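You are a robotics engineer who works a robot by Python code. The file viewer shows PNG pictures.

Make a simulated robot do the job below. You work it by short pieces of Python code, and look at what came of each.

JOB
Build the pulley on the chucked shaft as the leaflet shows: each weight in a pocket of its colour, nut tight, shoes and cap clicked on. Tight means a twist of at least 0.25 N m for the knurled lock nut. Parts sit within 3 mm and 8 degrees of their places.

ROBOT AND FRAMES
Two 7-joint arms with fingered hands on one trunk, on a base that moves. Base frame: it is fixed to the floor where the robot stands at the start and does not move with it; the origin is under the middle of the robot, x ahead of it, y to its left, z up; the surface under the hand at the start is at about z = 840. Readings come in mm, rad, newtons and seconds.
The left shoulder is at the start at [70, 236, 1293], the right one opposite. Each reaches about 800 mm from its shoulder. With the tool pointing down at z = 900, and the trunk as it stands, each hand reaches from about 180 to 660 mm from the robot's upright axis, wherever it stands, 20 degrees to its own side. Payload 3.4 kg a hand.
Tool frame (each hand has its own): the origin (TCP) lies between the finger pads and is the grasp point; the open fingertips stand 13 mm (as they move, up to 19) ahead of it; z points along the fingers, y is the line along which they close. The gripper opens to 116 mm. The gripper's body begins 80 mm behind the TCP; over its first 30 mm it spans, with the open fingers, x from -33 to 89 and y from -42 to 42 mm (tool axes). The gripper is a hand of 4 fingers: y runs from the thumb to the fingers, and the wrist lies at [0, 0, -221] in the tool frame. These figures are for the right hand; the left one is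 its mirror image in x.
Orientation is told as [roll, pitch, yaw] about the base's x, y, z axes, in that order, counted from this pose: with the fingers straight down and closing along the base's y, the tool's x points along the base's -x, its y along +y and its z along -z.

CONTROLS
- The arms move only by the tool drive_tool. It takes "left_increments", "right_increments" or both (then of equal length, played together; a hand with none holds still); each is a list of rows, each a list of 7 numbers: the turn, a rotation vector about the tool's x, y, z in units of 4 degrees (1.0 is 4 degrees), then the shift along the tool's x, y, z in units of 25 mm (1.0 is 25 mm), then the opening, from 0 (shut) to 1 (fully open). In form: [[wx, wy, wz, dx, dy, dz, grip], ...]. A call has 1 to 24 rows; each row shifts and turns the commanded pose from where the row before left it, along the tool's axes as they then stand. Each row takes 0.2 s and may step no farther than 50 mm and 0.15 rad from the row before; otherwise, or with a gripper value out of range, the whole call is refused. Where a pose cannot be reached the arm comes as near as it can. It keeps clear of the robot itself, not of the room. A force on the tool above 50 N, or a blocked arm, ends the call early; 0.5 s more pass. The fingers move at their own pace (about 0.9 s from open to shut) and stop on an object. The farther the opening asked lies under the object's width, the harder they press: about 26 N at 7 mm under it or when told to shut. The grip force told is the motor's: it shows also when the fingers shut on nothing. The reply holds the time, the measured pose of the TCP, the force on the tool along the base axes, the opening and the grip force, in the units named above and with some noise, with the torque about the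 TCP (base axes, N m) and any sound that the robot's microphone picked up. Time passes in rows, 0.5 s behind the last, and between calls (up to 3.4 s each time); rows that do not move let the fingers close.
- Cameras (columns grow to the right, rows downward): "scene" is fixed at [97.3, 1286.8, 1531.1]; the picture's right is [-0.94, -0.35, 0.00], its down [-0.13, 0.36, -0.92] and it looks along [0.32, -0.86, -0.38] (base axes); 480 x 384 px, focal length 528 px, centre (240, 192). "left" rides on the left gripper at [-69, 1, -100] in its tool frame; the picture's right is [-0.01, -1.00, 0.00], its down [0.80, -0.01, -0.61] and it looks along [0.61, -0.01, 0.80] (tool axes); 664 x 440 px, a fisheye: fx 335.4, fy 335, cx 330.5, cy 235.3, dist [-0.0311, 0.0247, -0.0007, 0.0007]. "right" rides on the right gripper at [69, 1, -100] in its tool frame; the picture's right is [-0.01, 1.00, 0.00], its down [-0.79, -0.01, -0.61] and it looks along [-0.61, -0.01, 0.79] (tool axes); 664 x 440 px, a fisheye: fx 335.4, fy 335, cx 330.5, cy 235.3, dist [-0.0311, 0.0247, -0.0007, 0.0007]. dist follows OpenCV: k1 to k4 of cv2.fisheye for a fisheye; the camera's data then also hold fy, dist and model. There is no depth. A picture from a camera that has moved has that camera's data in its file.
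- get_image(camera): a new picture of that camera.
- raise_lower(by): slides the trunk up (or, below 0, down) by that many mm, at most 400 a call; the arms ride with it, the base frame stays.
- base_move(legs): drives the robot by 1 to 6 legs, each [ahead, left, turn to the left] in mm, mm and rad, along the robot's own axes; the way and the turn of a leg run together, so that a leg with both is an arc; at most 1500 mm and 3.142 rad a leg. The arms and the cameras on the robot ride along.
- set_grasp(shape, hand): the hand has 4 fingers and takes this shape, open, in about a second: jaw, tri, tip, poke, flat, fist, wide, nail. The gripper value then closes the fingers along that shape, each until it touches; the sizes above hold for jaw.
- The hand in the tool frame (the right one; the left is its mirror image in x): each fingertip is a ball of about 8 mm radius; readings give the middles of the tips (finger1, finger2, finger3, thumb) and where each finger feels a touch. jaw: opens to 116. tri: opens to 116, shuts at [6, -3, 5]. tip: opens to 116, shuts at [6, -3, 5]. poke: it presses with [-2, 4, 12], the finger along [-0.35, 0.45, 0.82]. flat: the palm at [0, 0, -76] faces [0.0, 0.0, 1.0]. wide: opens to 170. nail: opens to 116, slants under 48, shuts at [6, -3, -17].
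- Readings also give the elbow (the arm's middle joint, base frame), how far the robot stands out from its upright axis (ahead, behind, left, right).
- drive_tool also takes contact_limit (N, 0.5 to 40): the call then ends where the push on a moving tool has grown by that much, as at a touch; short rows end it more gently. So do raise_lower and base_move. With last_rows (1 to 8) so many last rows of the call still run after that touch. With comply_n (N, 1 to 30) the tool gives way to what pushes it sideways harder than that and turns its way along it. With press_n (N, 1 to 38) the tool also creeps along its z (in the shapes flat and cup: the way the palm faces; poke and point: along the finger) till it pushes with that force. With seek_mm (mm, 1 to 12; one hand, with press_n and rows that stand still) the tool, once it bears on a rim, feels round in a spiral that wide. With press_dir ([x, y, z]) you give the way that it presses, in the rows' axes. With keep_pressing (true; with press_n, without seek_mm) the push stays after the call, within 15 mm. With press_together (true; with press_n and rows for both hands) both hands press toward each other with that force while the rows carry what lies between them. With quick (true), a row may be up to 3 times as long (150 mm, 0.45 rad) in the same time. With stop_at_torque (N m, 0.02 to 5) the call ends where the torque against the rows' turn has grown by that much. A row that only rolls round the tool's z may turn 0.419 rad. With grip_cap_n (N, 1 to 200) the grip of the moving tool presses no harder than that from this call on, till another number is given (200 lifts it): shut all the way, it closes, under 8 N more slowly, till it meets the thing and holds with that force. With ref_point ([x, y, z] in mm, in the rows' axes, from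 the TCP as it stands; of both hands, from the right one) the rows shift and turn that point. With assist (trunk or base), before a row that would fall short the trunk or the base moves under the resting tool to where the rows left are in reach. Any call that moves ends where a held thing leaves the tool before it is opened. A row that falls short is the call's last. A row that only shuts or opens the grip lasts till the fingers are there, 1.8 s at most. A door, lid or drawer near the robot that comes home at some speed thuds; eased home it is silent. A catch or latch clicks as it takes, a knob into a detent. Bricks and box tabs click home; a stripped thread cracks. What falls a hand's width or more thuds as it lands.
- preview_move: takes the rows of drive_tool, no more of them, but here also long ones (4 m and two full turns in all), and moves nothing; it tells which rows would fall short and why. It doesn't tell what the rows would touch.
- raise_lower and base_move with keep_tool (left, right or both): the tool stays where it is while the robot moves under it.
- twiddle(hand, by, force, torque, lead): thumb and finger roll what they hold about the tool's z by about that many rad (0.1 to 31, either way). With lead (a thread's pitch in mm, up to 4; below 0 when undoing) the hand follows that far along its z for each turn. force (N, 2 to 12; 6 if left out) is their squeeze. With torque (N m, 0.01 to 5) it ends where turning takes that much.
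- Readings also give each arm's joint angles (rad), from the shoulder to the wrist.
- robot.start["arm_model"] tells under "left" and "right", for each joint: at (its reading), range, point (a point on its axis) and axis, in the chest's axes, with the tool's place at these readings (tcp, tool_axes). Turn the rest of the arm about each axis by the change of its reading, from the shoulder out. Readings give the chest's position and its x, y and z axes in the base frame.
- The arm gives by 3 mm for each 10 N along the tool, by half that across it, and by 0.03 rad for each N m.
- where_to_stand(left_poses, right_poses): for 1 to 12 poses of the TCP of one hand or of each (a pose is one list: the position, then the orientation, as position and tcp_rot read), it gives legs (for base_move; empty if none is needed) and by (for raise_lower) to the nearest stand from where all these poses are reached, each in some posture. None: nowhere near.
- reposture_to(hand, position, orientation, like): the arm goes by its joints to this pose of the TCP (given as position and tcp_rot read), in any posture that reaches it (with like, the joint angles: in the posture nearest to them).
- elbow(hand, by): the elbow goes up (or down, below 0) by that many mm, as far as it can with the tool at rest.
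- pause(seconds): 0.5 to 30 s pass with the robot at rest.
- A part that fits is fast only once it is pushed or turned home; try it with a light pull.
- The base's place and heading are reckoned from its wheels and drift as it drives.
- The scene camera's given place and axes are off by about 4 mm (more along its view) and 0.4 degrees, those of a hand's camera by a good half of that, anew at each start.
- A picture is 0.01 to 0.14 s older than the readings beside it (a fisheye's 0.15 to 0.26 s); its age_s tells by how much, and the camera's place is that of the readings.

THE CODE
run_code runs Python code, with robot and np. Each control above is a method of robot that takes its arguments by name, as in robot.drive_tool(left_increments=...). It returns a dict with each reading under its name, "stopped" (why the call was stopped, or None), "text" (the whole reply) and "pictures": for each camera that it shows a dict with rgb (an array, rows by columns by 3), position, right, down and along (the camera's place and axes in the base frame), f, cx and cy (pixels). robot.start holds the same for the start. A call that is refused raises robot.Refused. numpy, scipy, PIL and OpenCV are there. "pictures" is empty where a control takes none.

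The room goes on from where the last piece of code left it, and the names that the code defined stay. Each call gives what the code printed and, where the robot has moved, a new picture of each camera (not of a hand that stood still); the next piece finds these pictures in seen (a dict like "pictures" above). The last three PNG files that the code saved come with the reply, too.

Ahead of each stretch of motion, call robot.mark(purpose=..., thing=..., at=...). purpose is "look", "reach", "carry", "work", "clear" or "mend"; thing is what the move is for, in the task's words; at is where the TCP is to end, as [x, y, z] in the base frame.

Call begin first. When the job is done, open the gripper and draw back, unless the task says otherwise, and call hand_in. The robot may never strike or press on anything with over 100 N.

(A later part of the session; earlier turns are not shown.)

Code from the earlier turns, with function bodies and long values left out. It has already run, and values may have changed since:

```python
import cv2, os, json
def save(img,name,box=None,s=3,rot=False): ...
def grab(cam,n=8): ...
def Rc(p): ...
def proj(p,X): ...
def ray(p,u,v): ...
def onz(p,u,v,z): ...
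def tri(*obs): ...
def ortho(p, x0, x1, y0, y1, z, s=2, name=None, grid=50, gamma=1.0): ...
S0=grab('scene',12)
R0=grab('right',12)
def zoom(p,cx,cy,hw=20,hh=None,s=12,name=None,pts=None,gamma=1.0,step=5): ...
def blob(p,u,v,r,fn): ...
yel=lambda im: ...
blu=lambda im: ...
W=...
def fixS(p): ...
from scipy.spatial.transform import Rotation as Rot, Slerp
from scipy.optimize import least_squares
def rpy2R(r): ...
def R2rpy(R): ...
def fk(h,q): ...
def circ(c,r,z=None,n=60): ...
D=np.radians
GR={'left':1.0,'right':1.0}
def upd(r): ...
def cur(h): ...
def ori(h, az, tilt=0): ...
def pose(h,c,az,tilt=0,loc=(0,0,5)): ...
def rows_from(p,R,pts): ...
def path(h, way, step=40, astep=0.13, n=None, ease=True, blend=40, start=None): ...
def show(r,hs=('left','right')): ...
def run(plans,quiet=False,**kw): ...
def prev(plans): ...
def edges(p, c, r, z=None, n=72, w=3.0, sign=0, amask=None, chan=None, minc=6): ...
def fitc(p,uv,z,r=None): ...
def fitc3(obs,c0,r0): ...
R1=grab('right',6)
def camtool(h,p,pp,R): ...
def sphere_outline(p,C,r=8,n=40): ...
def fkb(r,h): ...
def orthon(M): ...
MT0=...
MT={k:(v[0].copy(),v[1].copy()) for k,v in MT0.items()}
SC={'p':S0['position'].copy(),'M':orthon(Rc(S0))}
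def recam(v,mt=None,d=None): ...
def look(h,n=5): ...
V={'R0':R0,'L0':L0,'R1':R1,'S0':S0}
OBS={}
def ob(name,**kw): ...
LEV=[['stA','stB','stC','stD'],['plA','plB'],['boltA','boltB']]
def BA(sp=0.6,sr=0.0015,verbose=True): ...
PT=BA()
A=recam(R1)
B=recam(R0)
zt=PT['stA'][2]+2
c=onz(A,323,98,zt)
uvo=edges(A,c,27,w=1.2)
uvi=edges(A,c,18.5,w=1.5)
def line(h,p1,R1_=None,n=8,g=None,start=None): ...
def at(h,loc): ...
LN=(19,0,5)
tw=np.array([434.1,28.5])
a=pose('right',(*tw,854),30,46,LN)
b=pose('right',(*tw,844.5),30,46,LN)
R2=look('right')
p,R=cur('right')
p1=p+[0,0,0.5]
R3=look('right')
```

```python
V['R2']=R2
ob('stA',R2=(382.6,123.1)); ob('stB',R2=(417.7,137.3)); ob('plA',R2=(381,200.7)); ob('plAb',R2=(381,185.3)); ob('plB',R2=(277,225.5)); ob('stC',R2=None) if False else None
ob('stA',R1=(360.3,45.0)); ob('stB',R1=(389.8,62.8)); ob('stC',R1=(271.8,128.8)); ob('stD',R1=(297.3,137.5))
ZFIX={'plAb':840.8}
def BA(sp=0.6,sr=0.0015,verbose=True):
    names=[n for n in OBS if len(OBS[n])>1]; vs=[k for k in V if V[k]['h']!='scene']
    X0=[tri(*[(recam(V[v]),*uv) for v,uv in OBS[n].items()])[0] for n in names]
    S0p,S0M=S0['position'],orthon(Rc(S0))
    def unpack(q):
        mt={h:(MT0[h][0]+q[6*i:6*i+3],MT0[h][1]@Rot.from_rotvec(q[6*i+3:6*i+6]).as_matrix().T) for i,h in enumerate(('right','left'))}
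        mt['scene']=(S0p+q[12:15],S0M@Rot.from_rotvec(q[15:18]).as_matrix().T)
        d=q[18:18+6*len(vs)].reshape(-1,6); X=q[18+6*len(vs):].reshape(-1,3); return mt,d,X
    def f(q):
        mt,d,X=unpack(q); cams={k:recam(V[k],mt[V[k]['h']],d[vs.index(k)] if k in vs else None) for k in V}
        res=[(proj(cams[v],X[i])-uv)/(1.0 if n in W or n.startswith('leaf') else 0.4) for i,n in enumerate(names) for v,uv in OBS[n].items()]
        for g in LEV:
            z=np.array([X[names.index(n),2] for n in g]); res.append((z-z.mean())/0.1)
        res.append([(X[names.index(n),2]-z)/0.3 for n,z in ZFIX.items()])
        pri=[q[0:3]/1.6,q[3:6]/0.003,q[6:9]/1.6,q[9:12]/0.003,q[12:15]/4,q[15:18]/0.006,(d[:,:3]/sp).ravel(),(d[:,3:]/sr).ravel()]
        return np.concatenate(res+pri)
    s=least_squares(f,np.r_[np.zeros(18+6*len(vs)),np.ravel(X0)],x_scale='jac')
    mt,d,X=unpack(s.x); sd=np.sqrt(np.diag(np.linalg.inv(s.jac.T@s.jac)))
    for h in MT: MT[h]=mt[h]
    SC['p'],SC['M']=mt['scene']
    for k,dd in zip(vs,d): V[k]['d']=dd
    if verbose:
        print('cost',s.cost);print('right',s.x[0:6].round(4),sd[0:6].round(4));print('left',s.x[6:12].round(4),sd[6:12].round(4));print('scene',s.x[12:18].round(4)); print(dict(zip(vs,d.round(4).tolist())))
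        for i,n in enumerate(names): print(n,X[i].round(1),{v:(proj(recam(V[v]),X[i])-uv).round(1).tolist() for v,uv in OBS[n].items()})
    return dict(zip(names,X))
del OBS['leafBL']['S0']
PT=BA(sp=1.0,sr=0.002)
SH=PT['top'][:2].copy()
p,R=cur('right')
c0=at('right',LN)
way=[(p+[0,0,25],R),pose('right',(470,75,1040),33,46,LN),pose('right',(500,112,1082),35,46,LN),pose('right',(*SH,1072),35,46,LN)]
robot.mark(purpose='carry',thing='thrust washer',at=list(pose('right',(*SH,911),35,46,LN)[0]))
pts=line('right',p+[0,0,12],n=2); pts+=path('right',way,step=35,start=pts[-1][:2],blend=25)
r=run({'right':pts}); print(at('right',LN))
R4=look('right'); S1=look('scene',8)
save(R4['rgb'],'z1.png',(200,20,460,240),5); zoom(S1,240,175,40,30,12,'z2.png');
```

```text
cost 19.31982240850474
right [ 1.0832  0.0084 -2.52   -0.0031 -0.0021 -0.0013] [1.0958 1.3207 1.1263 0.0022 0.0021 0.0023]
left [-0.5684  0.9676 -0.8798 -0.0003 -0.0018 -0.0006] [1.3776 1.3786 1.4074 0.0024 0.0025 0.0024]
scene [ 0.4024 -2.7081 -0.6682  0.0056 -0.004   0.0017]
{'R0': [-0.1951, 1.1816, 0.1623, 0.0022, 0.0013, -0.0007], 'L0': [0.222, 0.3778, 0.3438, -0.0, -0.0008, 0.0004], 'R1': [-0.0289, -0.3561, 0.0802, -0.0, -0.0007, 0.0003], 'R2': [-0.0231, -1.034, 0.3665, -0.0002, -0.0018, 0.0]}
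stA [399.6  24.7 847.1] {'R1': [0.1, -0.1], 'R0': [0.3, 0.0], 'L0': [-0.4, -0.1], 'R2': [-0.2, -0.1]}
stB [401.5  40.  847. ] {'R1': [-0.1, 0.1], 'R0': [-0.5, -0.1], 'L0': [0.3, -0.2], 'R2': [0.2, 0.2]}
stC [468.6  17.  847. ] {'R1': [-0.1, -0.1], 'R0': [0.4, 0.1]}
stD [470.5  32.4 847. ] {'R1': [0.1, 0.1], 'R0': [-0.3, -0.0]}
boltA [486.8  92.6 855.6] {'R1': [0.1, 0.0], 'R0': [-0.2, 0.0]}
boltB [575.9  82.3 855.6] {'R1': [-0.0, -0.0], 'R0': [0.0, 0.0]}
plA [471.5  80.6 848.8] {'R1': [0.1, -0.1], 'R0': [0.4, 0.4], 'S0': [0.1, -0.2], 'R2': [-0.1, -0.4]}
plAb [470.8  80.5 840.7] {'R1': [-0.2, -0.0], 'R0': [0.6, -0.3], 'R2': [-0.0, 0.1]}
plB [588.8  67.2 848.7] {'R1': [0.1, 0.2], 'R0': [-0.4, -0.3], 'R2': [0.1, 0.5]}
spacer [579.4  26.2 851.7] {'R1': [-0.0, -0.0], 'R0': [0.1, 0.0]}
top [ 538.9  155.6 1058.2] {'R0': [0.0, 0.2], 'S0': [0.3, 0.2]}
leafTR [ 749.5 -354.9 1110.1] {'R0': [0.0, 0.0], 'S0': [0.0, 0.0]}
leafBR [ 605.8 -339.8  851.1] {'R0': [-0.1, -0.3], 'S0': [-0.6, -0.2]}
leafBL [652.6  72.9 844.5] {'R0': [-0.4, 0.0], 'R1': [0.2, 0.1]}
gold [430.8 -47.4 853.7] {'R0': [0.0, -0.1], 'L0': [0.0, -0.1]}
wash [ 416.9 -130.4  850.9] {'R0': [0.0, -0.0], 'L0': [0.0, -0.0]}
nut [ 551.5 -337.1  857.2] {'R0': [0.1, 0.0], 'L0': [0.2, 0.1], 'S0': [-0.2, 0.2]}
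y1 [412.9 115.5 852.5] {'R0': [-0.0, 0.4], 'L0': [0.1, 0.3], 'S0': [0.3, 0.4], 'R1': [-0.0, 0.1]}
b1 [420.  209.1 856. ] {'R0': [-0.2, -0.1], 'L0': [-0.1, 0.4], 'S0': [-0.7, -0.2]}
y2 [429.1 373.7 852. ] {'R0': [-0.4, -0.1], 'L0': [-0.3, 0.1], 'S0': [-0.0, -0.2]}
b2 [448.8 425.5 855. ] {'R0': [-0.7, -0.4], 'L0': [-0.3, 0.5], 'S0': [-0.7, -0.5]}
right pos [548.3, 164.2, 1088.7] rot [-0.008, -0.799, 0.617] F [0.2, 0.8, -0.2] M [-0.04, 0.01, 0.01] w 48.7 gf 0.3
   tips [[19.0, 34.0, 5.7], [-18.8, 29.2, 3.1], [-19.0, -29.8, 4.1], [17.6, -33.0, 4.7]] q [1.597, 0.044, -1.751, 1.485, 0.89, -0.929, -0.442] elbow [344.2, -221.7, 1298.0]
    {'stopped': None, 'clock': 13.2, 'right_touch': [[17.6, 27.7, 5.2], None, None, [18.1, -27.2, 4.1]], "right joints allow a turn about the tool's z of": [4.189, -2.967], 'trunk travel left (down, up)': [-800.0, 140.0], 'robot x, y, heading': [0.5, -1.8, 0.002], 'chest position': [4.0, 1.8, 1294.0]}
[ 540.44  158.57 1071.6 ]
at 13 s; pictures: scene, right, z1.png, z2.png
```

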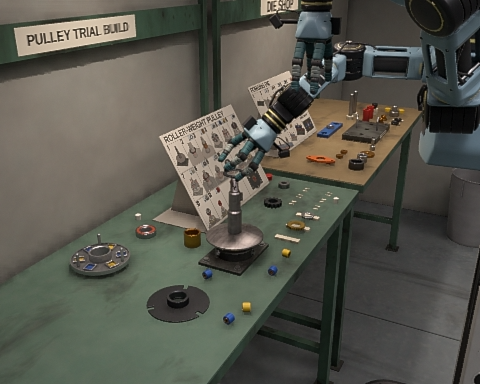

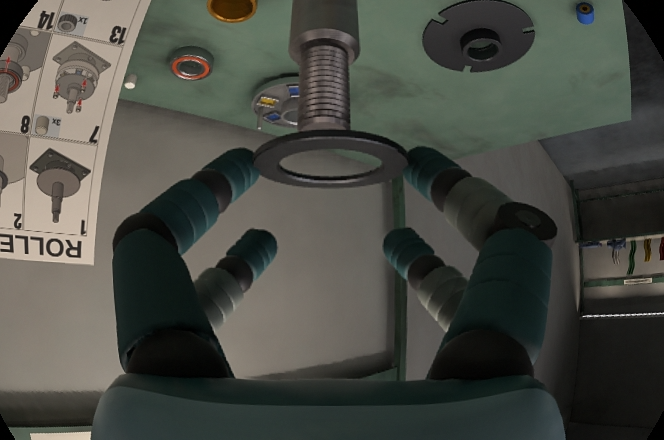

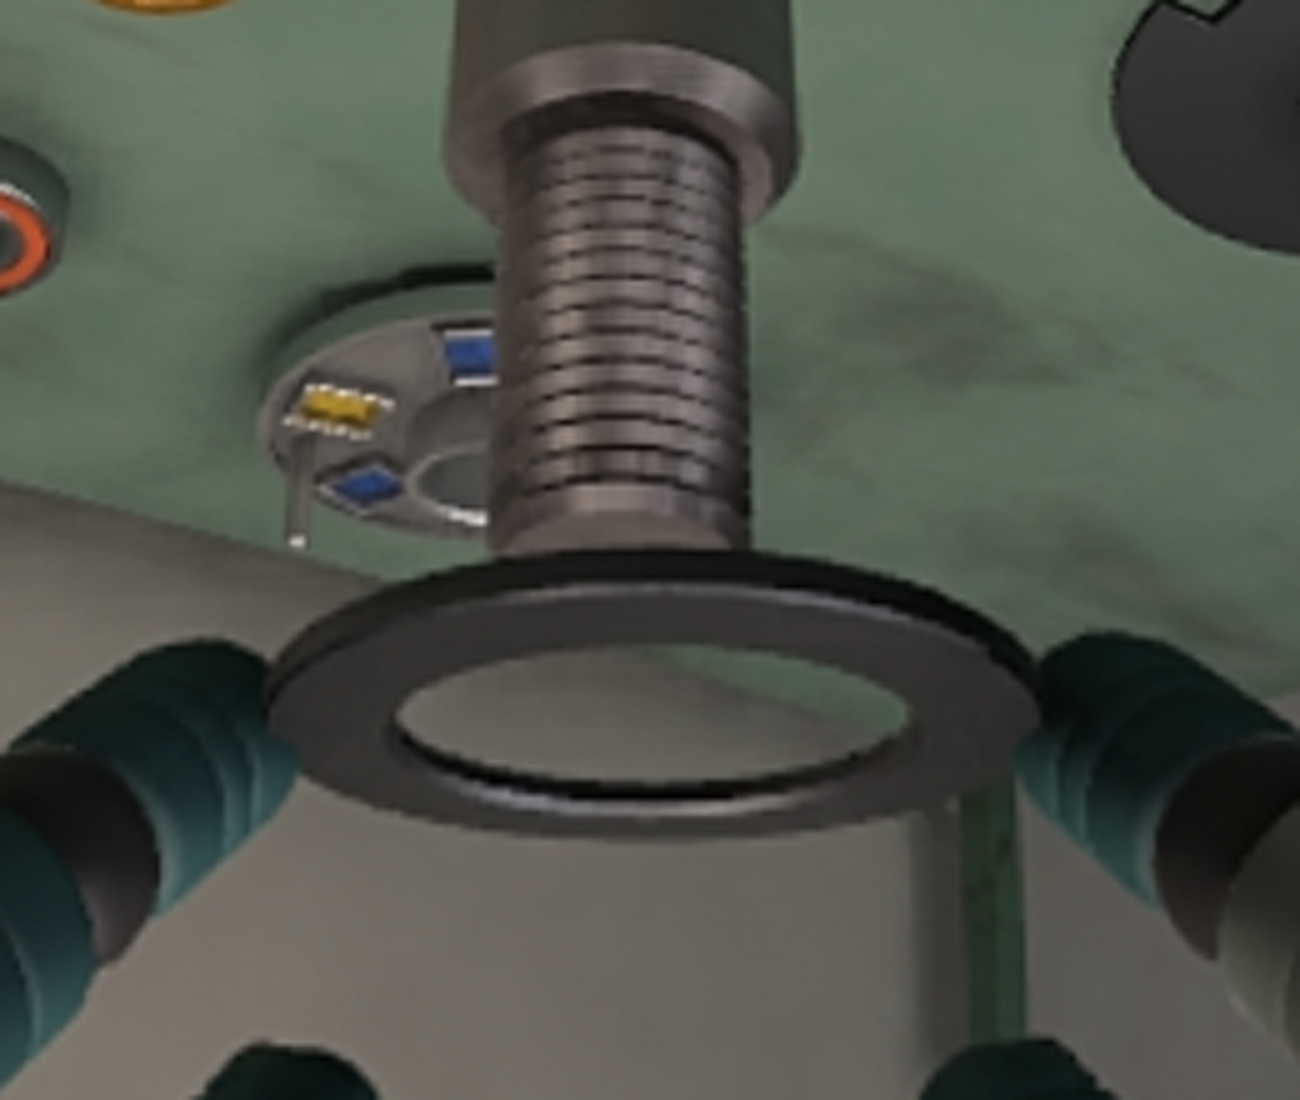

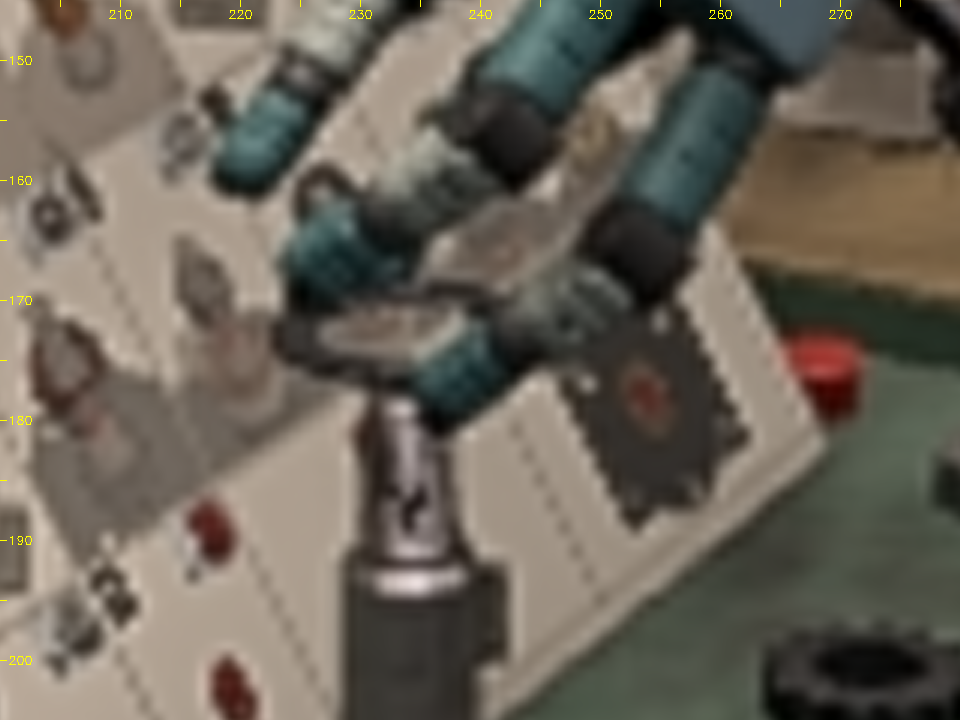

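```python
def given(v):
    p=dict(v); p['position']=v['given'][0]; p['right'],p['down'],p['along']=v['given'][1]; return p
def shift(a,b,u,v,hw=12):
    A=cv2.cvtColor(a['f32'].astype(np.float32),cv2.COLOR_RGB2GRAY);B=cv2.cvtColor(b['f32'].astype(np.float32),cv2.COLOR_RGB2GRAY)
    u,v=int(u),int(v); T=A[v-hw:v+hw+1,u-hw:u+hw+1]; S=B[v-hw-8:v+hw+9,u-hw-8:u+hw+9]
    m=cv2.matchTemplate(S,T,cv2.TM_CCOEFF_NORMED); j,i=np.unravel_index(m.argmax(),m.shape)
    f=lambda a,b,c:0.5*(a-c)/(a-2*b+c)
    return np.array([i-8+f(*m[j,i-1:i+2]),j-8+f(*m[j-1:j+2,i])])
R2n=dict(R2);R2n.pop('d',None)
for u,v,dist in [(382,118,100),(95,40,110),(50,260,330),(600,228,380),(615,325,1500)]:
    out=[]
    for A,B in [(recam(R2n),recam(R3)),(given(R2),given(R3))]:
        X=A['position']+dist*ray(A,u,v); out.append((proj(B,X)-[u,v]).round(1))
    print((u,v),'seen',shift(R2,R3,u,v).round(1),'reading',out[0],'given',out[1])
for v in (R2,R3,R4): print(camtool('right',given(v),*v['tcp'])[0].round(1))
A=recam(R4)
c=at('right',LN)
zt=c[2]+1
pts=np.vstack([circ((*c[:2],zt),27.5),circ((*c[:2],zt),18.7),circ((*SH,1056),8),circ((*SH,1017),14.5),circ((*SH,1019),12)])
zoom(A,330,100,90,95,6,'z1.png',gamma=0.7,pts=proj(A,pts),step=10);
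```

```text
(382, 118) seen [ 2.5 -1.1] reading [5.8 1.7] given [-0.2 -5.3]
(95, 40) seen [ 7.1 -2.1] reading [7.7 1.2] given [ 1.  -5.3]
(50, 260) seen [ 0.5 -0.2] reading [2.5 0.4] given [-0.9 -1.9]
(600, 228) seen [ 0.2 -0.4] reading [-0.1 -1.1] given [-0.6 -1.5]
(615, 325) seen [ 0.2 -0.1] reading [-0.2 -1.4] given [-0.7 -0.3]
[  71.9    0.4 -100. ]
[ 69.4   2.4 -99.7]
[  71.5    0.9 -100.2]
at 13 s; pictures: z1.png
```

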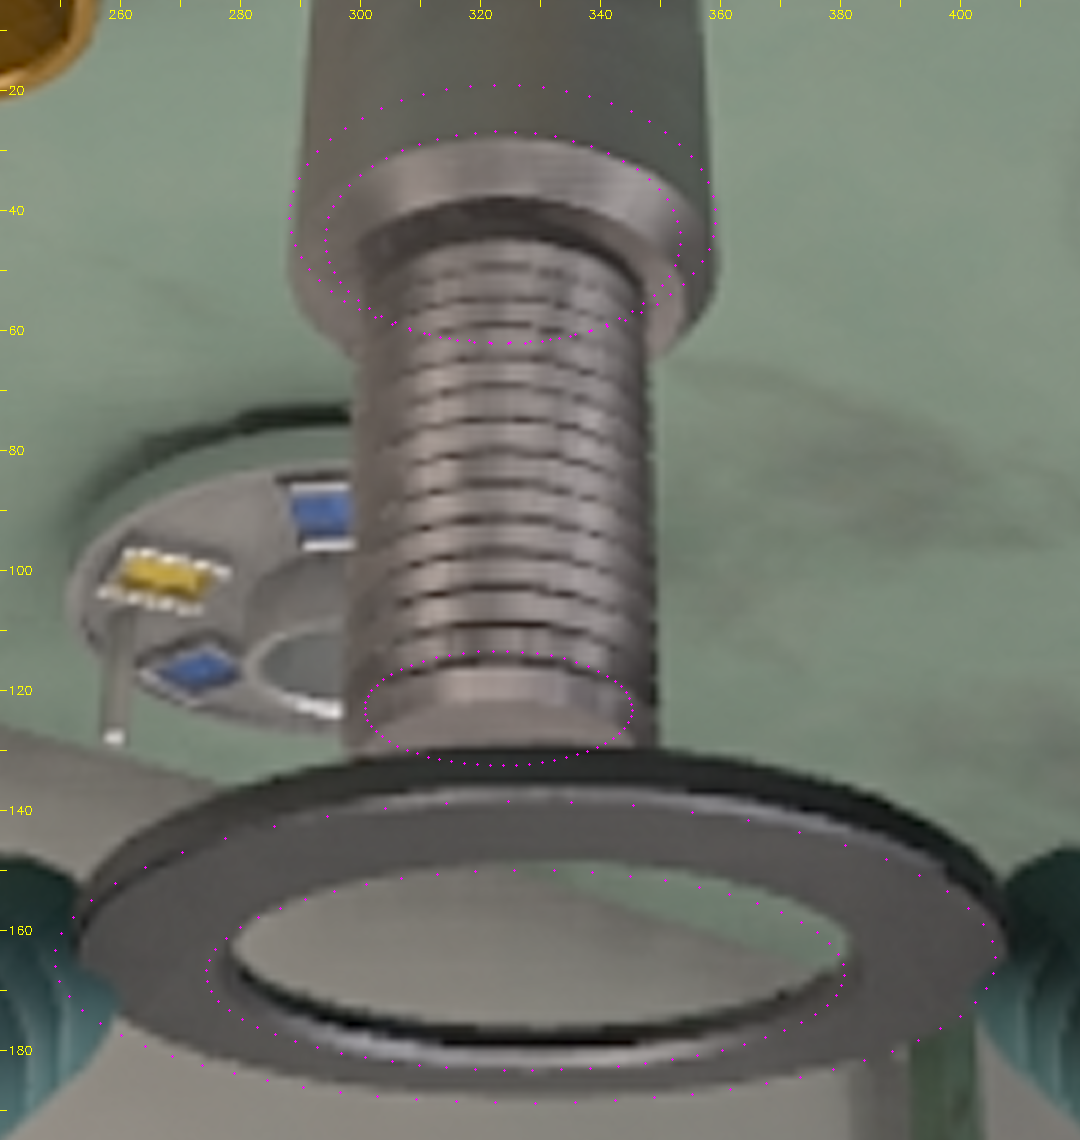

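```python
CMD={'right':(cur('right')[0]-[0.5,0.1,-0.4],ori('right',35,46)),'left':(np.array([342.5,228.1,1320.5]),rpy2R([0,0,0]))}
_path,_line=path,line
def path(h,way,start=None,**k): return _path(h,way,start=start if start is not None else CMD[h],**k)
def line(h,p1,R1_=None,n=8,g=None,start=None): return _line(h,p1,R1_,n,g,start=start if start is not None else CMD[h])
def run(plans,quiet=False,**kw):
    n=max(len(v) for v in plans.values()); rows={}; PL={}
    for h,pts in plans.items():
        PL[h]=list(pts)+[pts[-1]]*(n-len(pts)); rows[h]=rows_from(*CMD[h],PL[h])
    k=int(np.ceil(n/24)); m=int(np.ceil(n/k))
    for i in range(0,n,m):
        r=upd(robot.drive_tool(**{h+'_increments':v[i:i+m] for h,v in rows.items()},**kw))
        soft=any(x in kw for x in('press_n','comply_n'))
        for h in rows:
            seg=PL[h][i:i+m]; GR[h]=rows[h][i:i+m][-1][6]
            if r['stopped'] or soft:
                pm,Rm=cur(h)
                if soft or 'line' not in str(r['stopped']): CMD[h]=(pm,Rm)
                else:
                    P=[CMD[h]]+[s[:2] for s in seg]; best=None
                    for a,b in zip(P[:-1],P[1:]):
                        dv=b[0]-a[0]; t=np.clip((pm-a[0])@dv/max(dv@dv,1e-9),0,1); q=a[0]+t*dv; e=np.linalg.norm(q-pm)
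                        if best is None or e<best[0]: best=(e,q,Slerp([0,1],Rot.from_matrix([a[1],b[1]]))(t).as_matrix())
                    CMD[h]=best[1:]
            else: CMD[h]=seg[-1][:2]
        if r['stopped']: break
    if not quiet:
        show(r,tuple(plans))
        for h in plans: print('   err',h,(cur(h)[0]-CMD[h][0]).round(1),Rot.from_matrix(cur(h)[1]@CMD[h][1].T).as_rotvec().round(3))
    return r
def prev(plans):
    n=max(len(v) for v in plans.values())
    rows={h:rows_from(*CMD[h],list(pts)+[pts[-1]]*(n-len(pts))) for h,pts in plans.items()}
    r=robot.preview_move(**{h+'_increments':v for h,v in rows.items()}); print(r['text']); return r
def show(r,hs=('left','right')):
    for h in hs:
        print(h,'pos',r[h+'_position'],'rot',r[h+'_tcp_rot'],'F',r[h+'_wrist_force'],'M',r[h+'_moment'],'w',r[h+'_width'],'gf',r[h+'_grasp_force'])
        print('   tips',r[h+'_fingertips'],'q',r[h+'_joint angles'],'elbow',r[h+'_elbow'])
    known=('position','tcp_rot','wrist_force','moment','width','grasp_force','shape','fingertips','joint angles','elbow')
    print('   ',{k:v for k,v in r.items() if k not in('pictures','text','chest axes','stands out','trunk travel left (down, up)') and not k.startswith('stopped in') and not any(k==hh+'_'+x for hh in('left','right') for x in known)})
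LW=(19,0.6,5)
a=pose('right',(*SH,1064),35,46,LW); b=pose('right',(*SH,985),35,46,LW)
GR['right']=0.37
pts=line('right',*a,n=2); pts+=path('right',[b],step=14,start=a)
r=run({'right':pts}); print(at('right',LW))
R5=look('right'); S1=look('scene',8)
c=at('right',LW); zt=c[2]+1
pts=np.vstack([circ((*c[:2],zt),27.5),circ((*c[:2],zt),18.7),circ((*SH,967),17),circ((*SH,1019),14.5)])
zoom(R5,330,150,90,95,6,'z1.png',gamma=0.7,pts=proj(R5,pts),step=10); zoom(S1,240,195,40,36,12,'z2.png');
```

```text
right pos [545.8, 160.7, 1001.7] rot [-0.01, -0.801, 0.619] F [0.4, -0.2, -0.5] M [0.01, -0.02, 0.0] w 44.0 gf 6.3
   tips [[19.0, 34.0, 5.7], [-19.2, 23.0, 3.9], [-19.3, -22.7, 4.3], [17.6, -31.3, 4.7]] q [1.436, 0.016, -1.859, 1.401, 0.686, -0.824, -0.339] elbow [339.5, -215.6, 1250.4]
    {'stopped': None, 'clock': 16.7, 'right_touch': [[17.6, 28.0, 4.9], None, None, [19.5, -27.1, 4.0]], "right joints allow a turn about the tool's z of": [3.665, -2.269], 'robot x, y, heading': [0.5, -1.8, 0.002], 'chest position': [3.5, 1.8, 1296.4]}
   err right [-1.3  0.1 -0.4] [-0.007 -0.002  0.001]
[537.64 155.56 984.57]
at 17 s; pictures: scene, right, z1.png, z2.png
```

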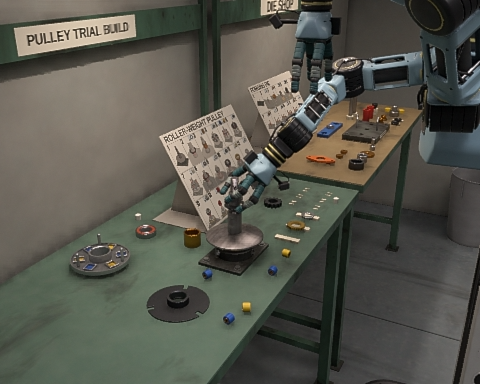

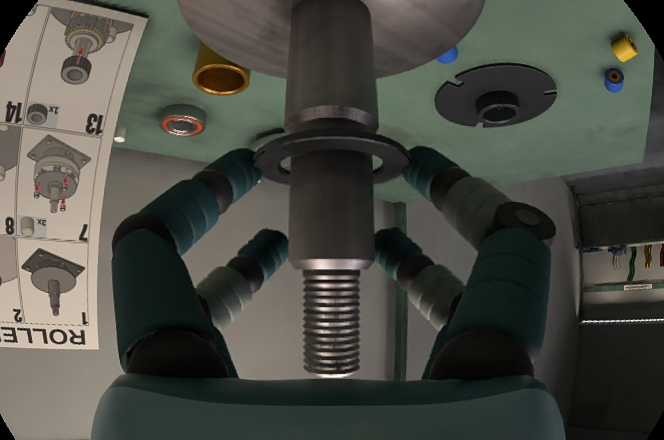

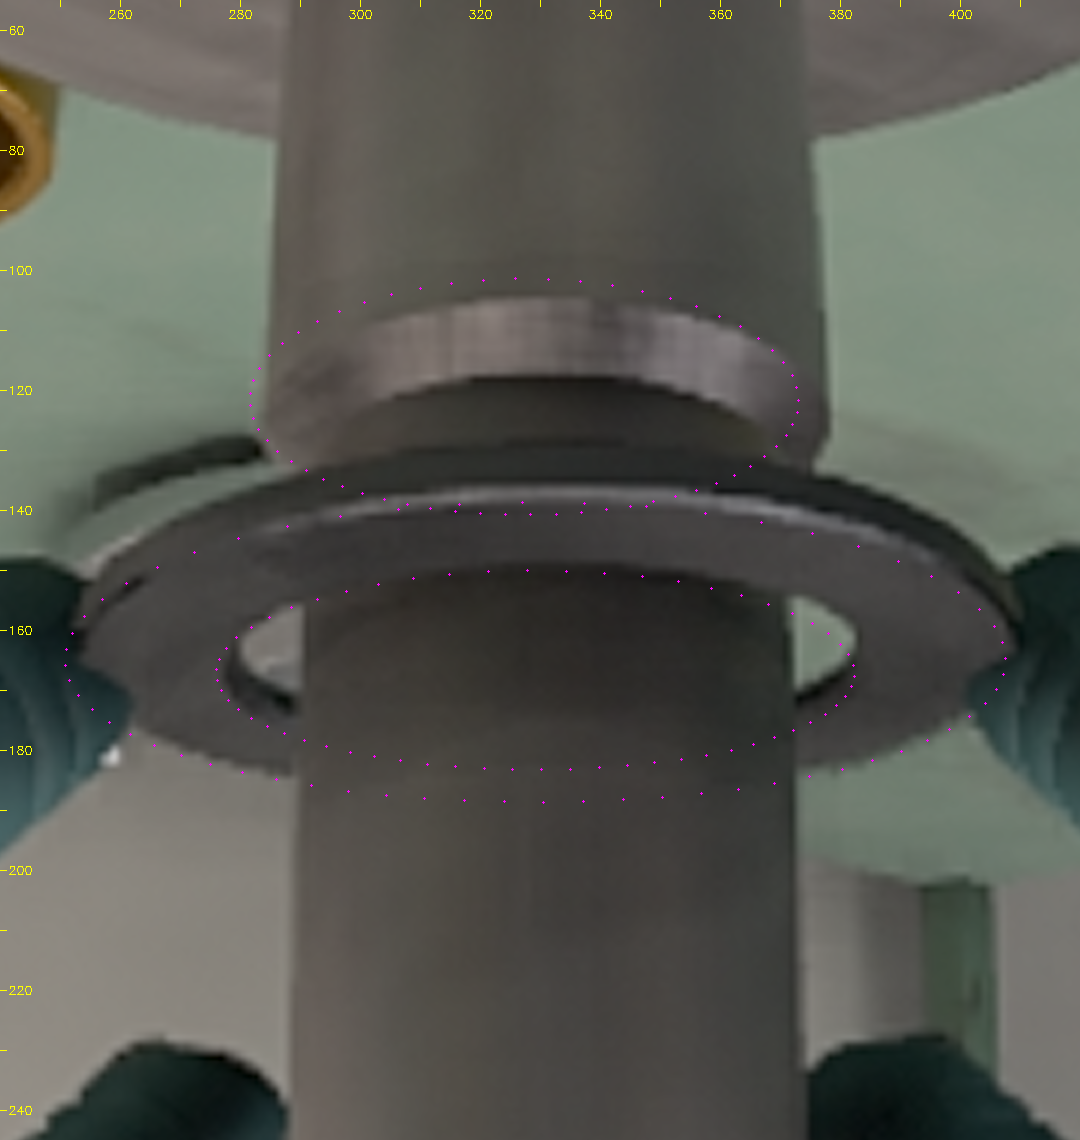

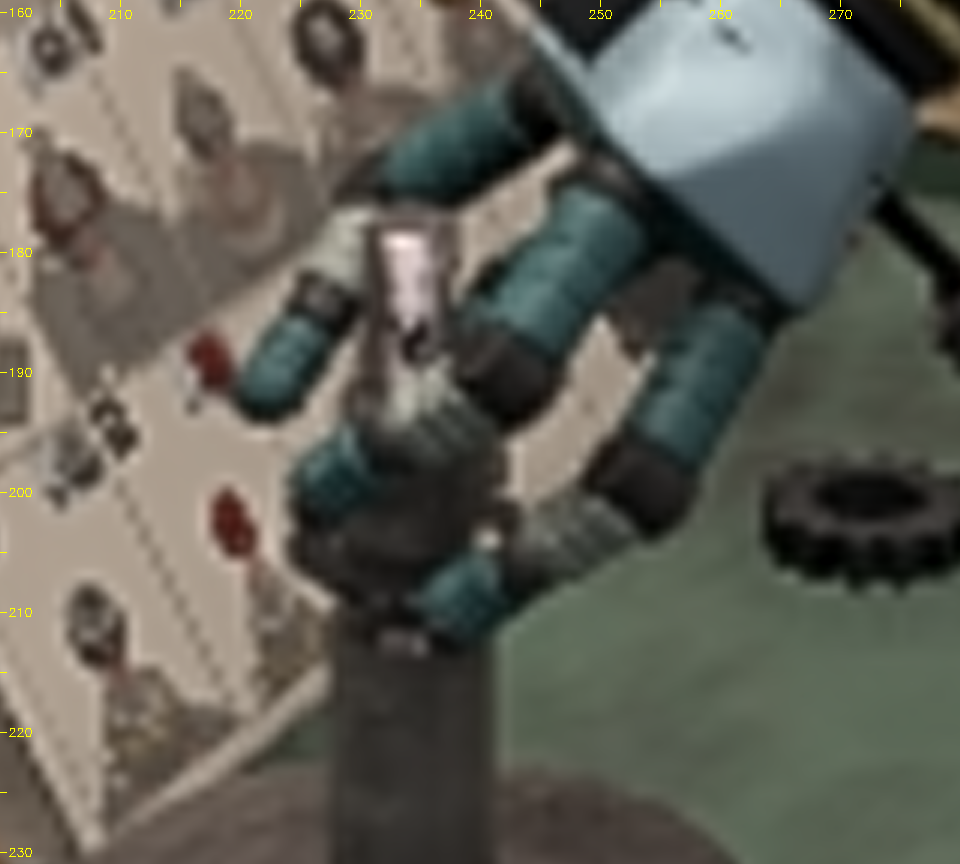

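```python
def prof(p,v,u0,u1):
    im=p['f32']; row=im[v-1:v+2,u0:u1+1].mean(0); g=np.linalg.norm(np.diff(row,axis=0),axis=1); i=g.argmax(); w=g[max(i-1,0):i+2]; return u0+0.5+(np.arange(max(i-1,0),max(i-1,0)+len(w))*w).sum()/w.sum()
def profv(p,u,v0,v1):
    im=p['f32']; row=im[v0:v1+1,u-2:u+3].mean(1); g=np.linalg.norm(np.diff(row,axis=0),axis=1); i=g.argmax(); w=g[max(i-1,0):i+2]; return v0+0.5+(np.arange(max(i-1,0),max(i-1,0)+len(w))*w).sum()/w.sum()
def sil(p,v,ul,ur,w=4):
    a=prof(p,v,ul-w,ul+w); b=prof(p,v,ur-w,ur+w)
    da=ray(p,a,v)[:2]; db=ray(p,b,v)[:2]; da/=np.linalg.norm(da); db/=np.linalg.norm(db)
    m=(da+db)/np.linalg.norm(da+db); half=np.arccos(da@db)/2
    return p['position'][:2],m,half
A,B=recam(R4),recam(R5)
va=profv(A,324,23,33); vb=profv(B,331,254,264); X,e=tri((A,324,va),(B,331,vb)); print(va,vb,X.round(1),e)
for p,v,ul,ur in [(A,20,290,358),(B,200,289,373),(B,250,289,374),(B,90,286,376),(B,330,304,360),(A,90,299,349)]:
    o,m,half=sil(p,v,ul,ur); dfront=(X[:2]-o)@m
    L=dfront/(1-np.sin(half)); print(v,'half',np.sin(half).round(4),'if step: L',L.round(1),'r',(L*np.sin(half)).round(2),(o+m*L).round(1),' r at SH',(((SH-o)@m)*np.sin(half)).round(2))
print(at('right',LW))
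zoom(R5,330,310,60,75,7,'z1.png',gamma=0.7,step=10);
save(R5['rgb'],'z2.png',(0,0,160,360),4,rot=True)
```

```text
28.12207154657191 258.5144100446765 [ 530.6  150.7 1017.4] [0.53, 0.53]
20 half 0.1301 if step: L 115.5 r 15.02 [543.4 158.6]  r at SH 14.31
200 half 0.1282 if step: L 119.9 r 15.38 [542.9 159.9]  r at SH 14.63
250 half 0.1294 if step: L 120.1 r 15.54 [543.  160.1]  r at SH 14.77
90 half 0.1542 if step: L 123.6 r 19.06 [545.9 162.1]  r at SH 17.6
330 half 0.0817 if step: L 113.9 r 9.3 [537.9 156.5]  r at SH 9.32
90 half 0.0864 if step: L 110.0 r 9.5 [538.7 155.7]  r at SH 9.51
[537.64 155.56 984.57]
at 17 s; pictures: z1.png, z2.png
```

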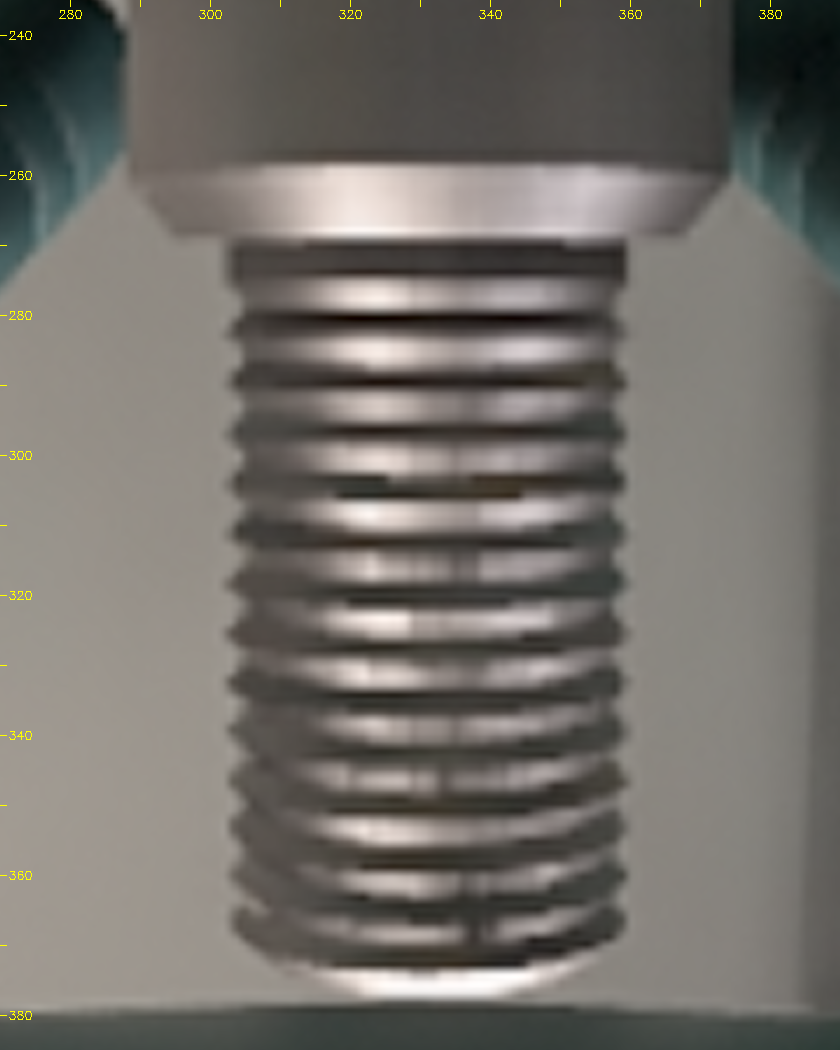

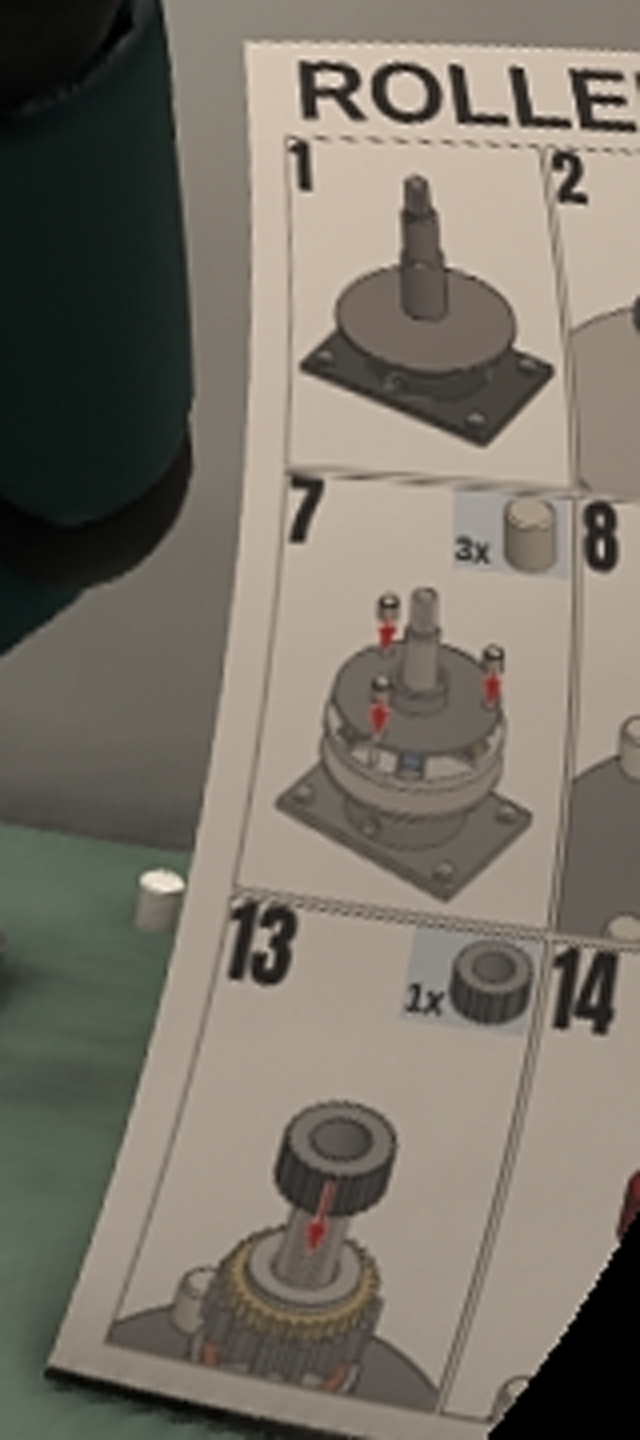

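```python
fw=np.array([np.cos(D(35)),np.sin(D(35)),0])
p,R=CMD['right']
p1=p+3.4*fw+[0,0,-6]
pts=line('right',p1,n=3)
pts+=line('right',p1+[0,0,-16],n=5,start=pts[-1][:2])
pts+=line('right',p1+[0,0,-60],n=9,start=pts[-1][:2])
pts+=line('right',p1+[0,0,-72],n=7,start=pts[-1][:2])
r=run({'right':pts},contact_limit=3.5); print(at('right',LW))
R6=look('right'); S1=look('scene',8)
zoom(R6,330,160,110,80,6,'z1.png',gamma=0.7,step=10); zoom(S1,245,205,45,45,10,'z2.png');
```

```text
right pos [546.9, 163.4, 977.5] rot [-0.007, -0.799, 0.617] F [-1.9, 3.6, -3.0] M [0.03, 0.01, -0.06] w 37.6 gf 6.0
   tips [[18.9, 30.8, 5.0], [-18.9, 19.6, 2.7], [-19.6, -20.4, 1.3], [17.8, -26.5, 4.0]] q [1.384, -0.009, -1.873, 1.34, 0.644, -0.789, -0.332] elbow [333.5, -206.9, 1237.3]
    {'stopped': "stopped in row 10 (right hand): the force on the tool changed by as much as was asked; the commanded pose now lies on the row's line, as far along as the tool got", 'clock': 19.3, 'right_touch': [[17.2, 25.4, 4.2], None, None, [16.7, -19.1, 3.8]], "right joints allow a turn about the tool's z of": [3.316, -2.269], 'robot x, y, heading': [0.5, -1.7, 0.002], 'chest position': [3.2, 2.0, 1295.7]}
   err right [-3.   0.9  0. ] [-0.006  0.     0.001]
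[538.69 158.27 960.39]
at 19 s; pictures: scene, right, z1.png, z2.png
```

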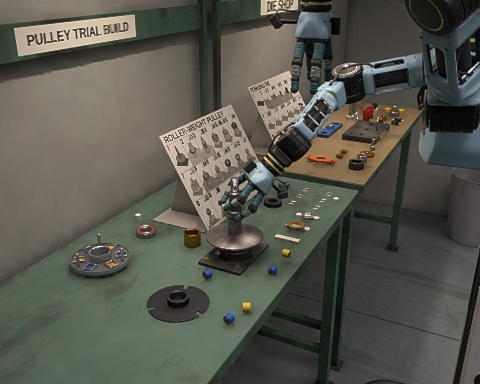

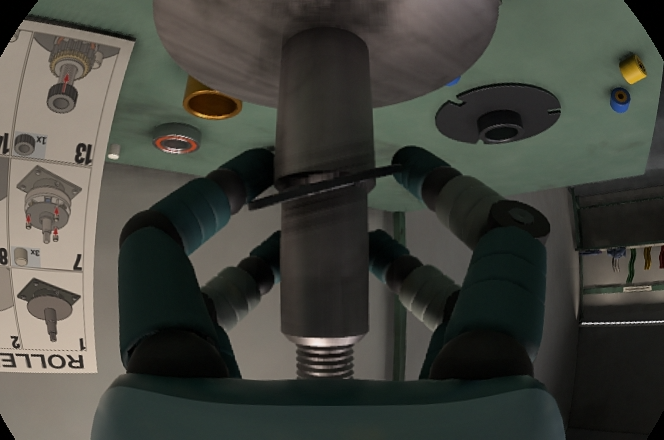

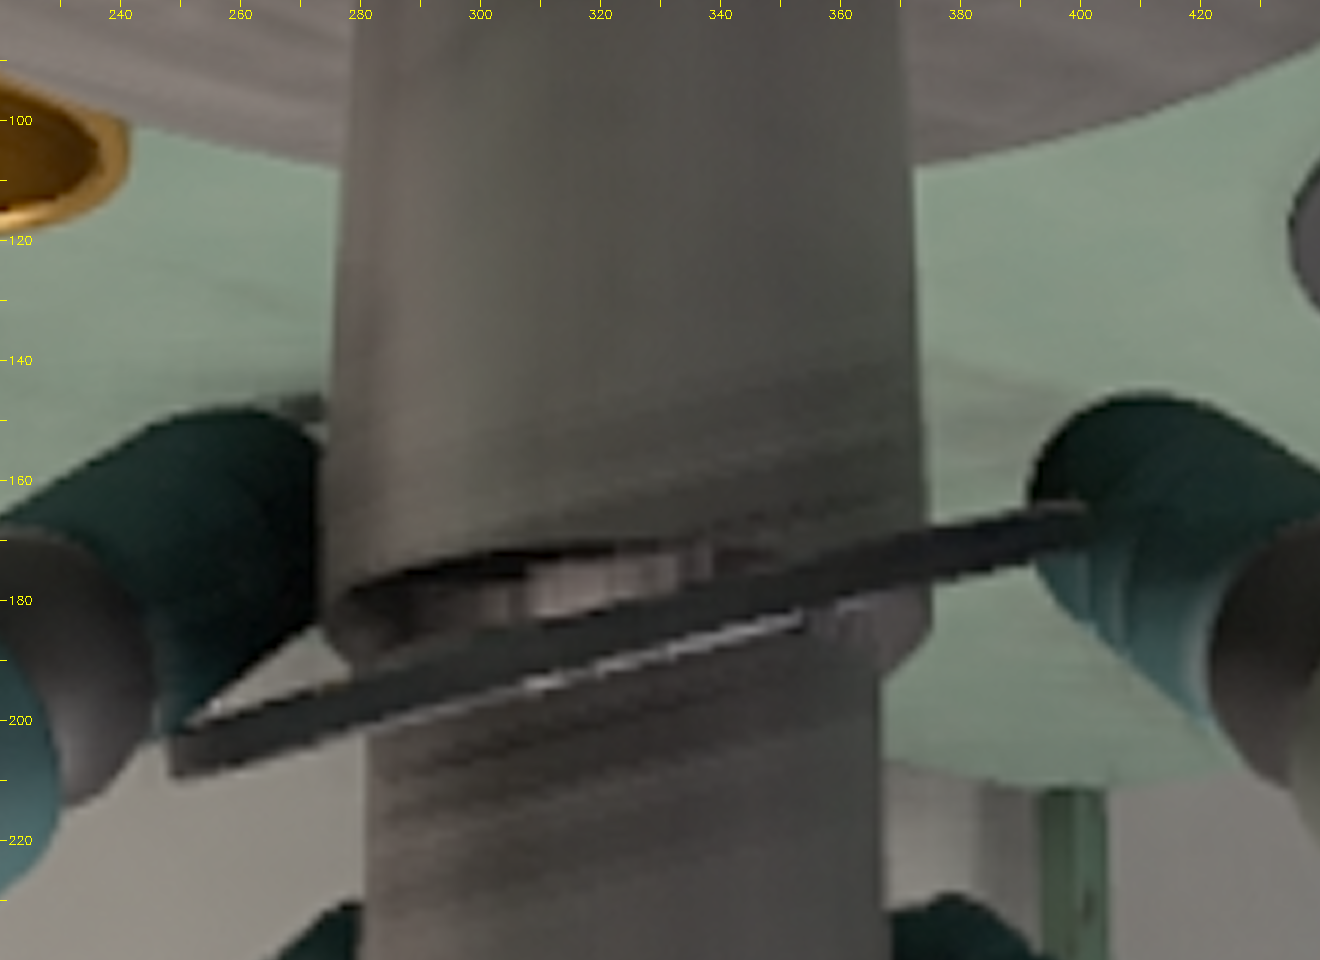

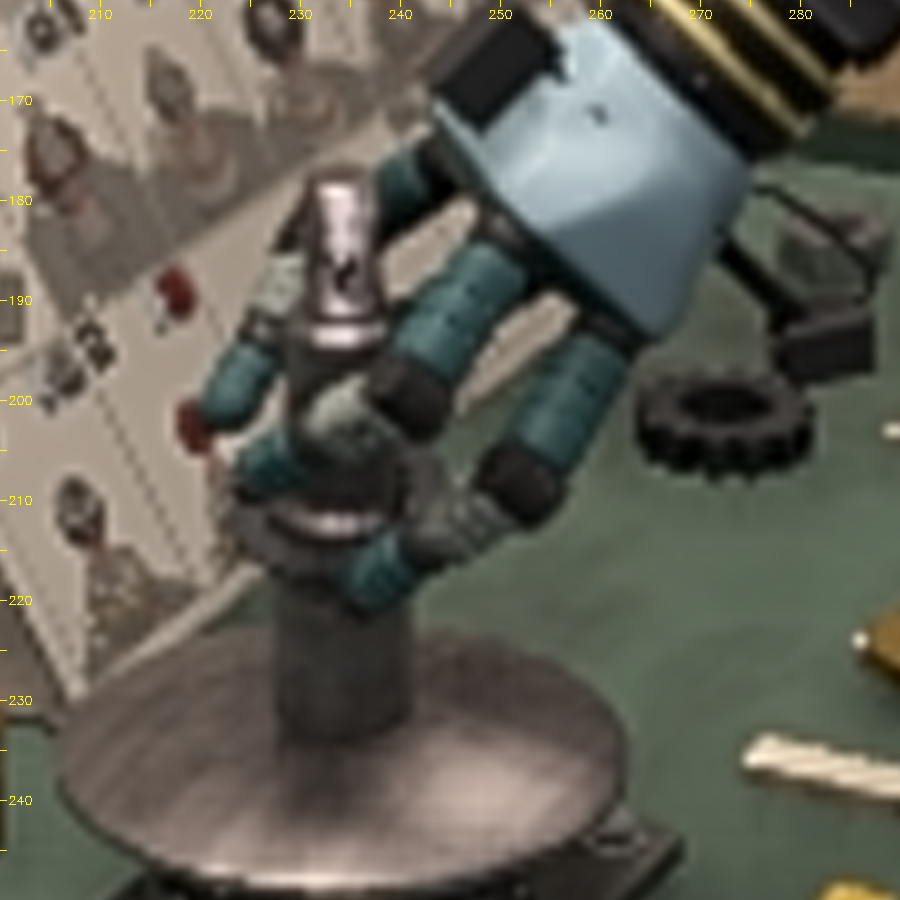

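```python
robot.mark(purpose='mend',thing='thrust washer',at=list(CMD['right'][0]))
p,R=CMD['right']; p=p-1.5*fw
r=run({'right':[(p,R,0.44),(p,R,0.50),(p,R,0.56),(p,R,0.6)]})
print(r['text'][-300:])
R7=look('right'); S1=look('scene',8)
zoom(S1,245,205,45,45,10,'z2.png');
```

```text
right pos [548.0, 160.4, 980.1] rot [-0.007, -0.797, 0.617] F [-0.6, 0.3, -0.1] M [0.0, -0.01, 0.02] w 68.1 gf 0.2
   tips [[19.0, 42.1, 5.6], [-19.7, 42.0, 4.3], [-18.8, -42.1, 4.4], [17.9, -42.5, 4.7]] q [1.388, -0.003, -1.873, 1.347, 0.649, -0.792, -0.335] elbow [335.3, -207.1, 1241.2]
    {'stopped': None, 'clock': 21.1, 'left_mean force': [-0.25, -0.08, -0.06], 'right_mean force': [0.06, 0.26, -0.15], "right joints allow a turn about the tool's z of": [3.316, -2.269], 'robot x, y, heading': [0.5, -1.8, 0.002], 'chest position': [3.5, 2.1, 1295.0]}
   err right [-0.7 -1.3  2.6] [-0.007  0.002  0.001]
t joints allow a turn about the tool's z of: [3.316, -2.269]
trunk travel left (down, up): [-802.0, 138.0]
robot x, y, heading: [0.5, -1.8, 0.002]
stands out: [598.0, 263.0, 497.0, 294.0]
chest position: [3.5, 2.1, 1295.0]
chest axes: [[1.0, 0.0, -0.0024], [0.0, 1.0, -0.0012], [0.0024, 0.0012, 1.0]]
at 21 s; pictures: scene, right, z2.png
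```

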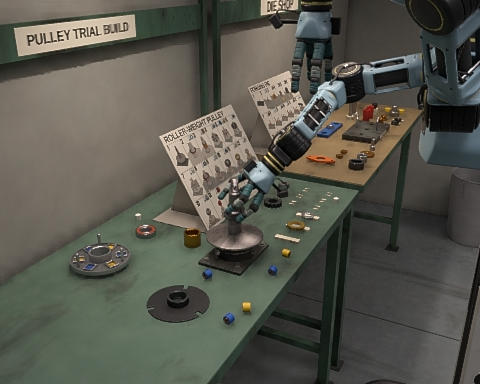

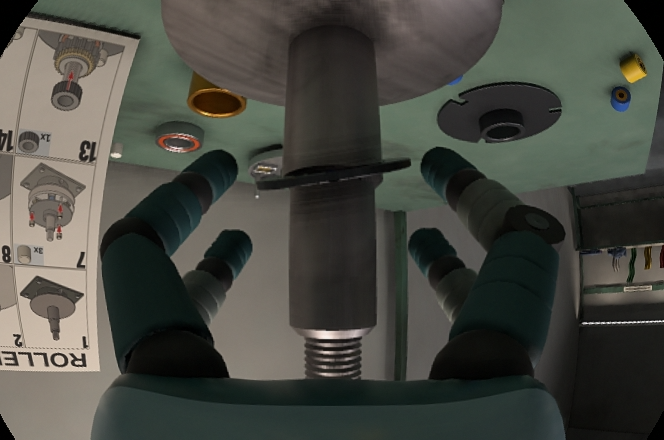

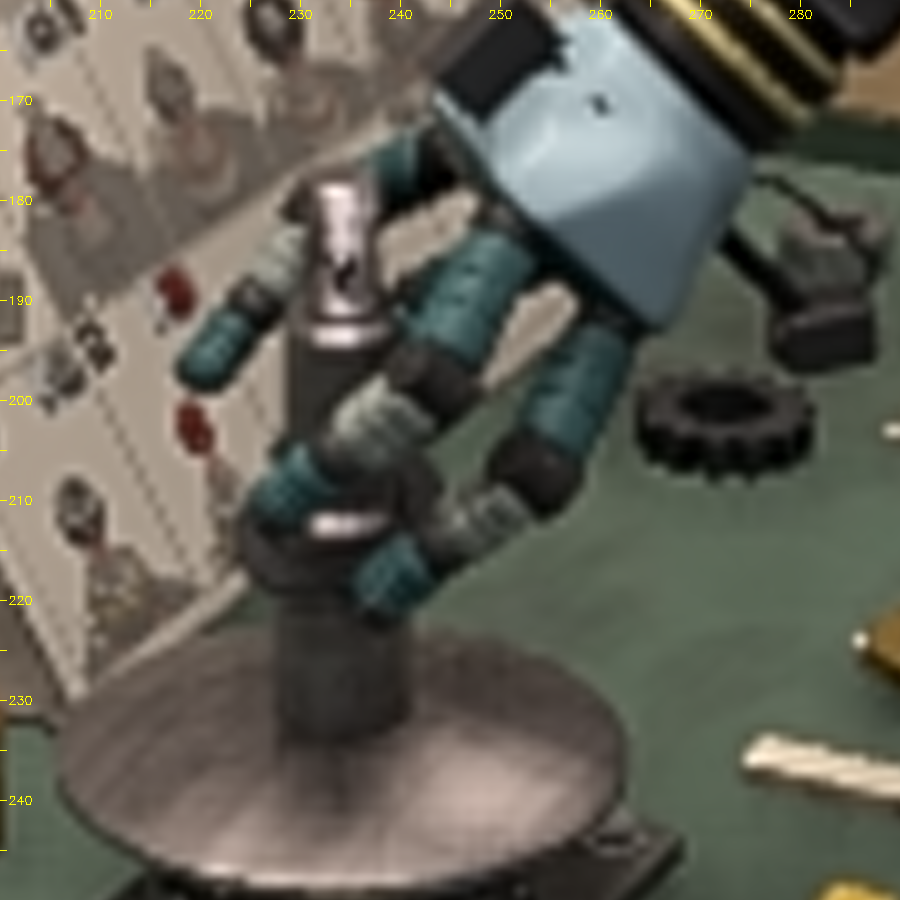

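```python
def axis_from(p,v,ul,ur,r,w=4):
    o,m,half=sil(p,v,ul,ur,w); return o+m*r/np.sin(half)
ax=np.mean([axis_from(R7,v,289,375,15) for v in (230,250,270,290)],0); print(ax, axis_from(R7,120,284,381,18))
LF=(-19,-33.5,4.5)   # finger3 at opening 51
hi=np.array([np.cos(D(239)),np.sin(D(239))])
t=ax+26*hi
p,R=CMD['right']
a=pose('right',(*t,990),35,46,LF); b=pose('right',(*t,971),35,46,LF)
print(p,a[0])
robot.mark(purpose='mend',thing='thrust washer',at=list(b[0]))
r=run({'right':path('right',[(p-46*fw+[0,0,2],R,0.6),(*a,0.44)],step=16,blend=10)}); print(at('right',LF))
R8=look('right'); zoom(R8,300,200,130,100,5,'z1.png',gamma=0.7,step=10);
```

```text
[541.25924638 157.4709103 ] [541.31161777 157.60438174]
[548.65855212 161.66526866 977.5       ] [495.19024115 153.19911657 979.45850646]
right pos [495.1, 151.1, 982.2] rot [-0.007, -0.797, 0.617] F [0.0, -0.7, -0.4] M [-0.04, 0.01, -0.02] w 48.3 gf 0.1
   tips [[18.4, 31.8, 4.3], [-19.3, 32.9, 4.9], [-18.7, -32.1, 5.2], [18.6, -32.7, 5.4]] q [1.375, 0.072, -1.869, 1.597, 0.529, -0.942, -0.202] elbow [339.1, -226.6, 1233.1]
    {'stopped': None, 'clock': 23.0, "right joints allow a turn about the tool's z of": [3.316, -2.269], 'robot x, y, heading': [0.5, -1.8, 0.002], 'chest position': [3.4, 1.9, 1295.0]}
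   err right [-0.1 -2.1  2.7] [-0.007  0.002  0.001]
[527.82 133.2  992.81]
at 23 s; pictures: scene, right, z1.png
```

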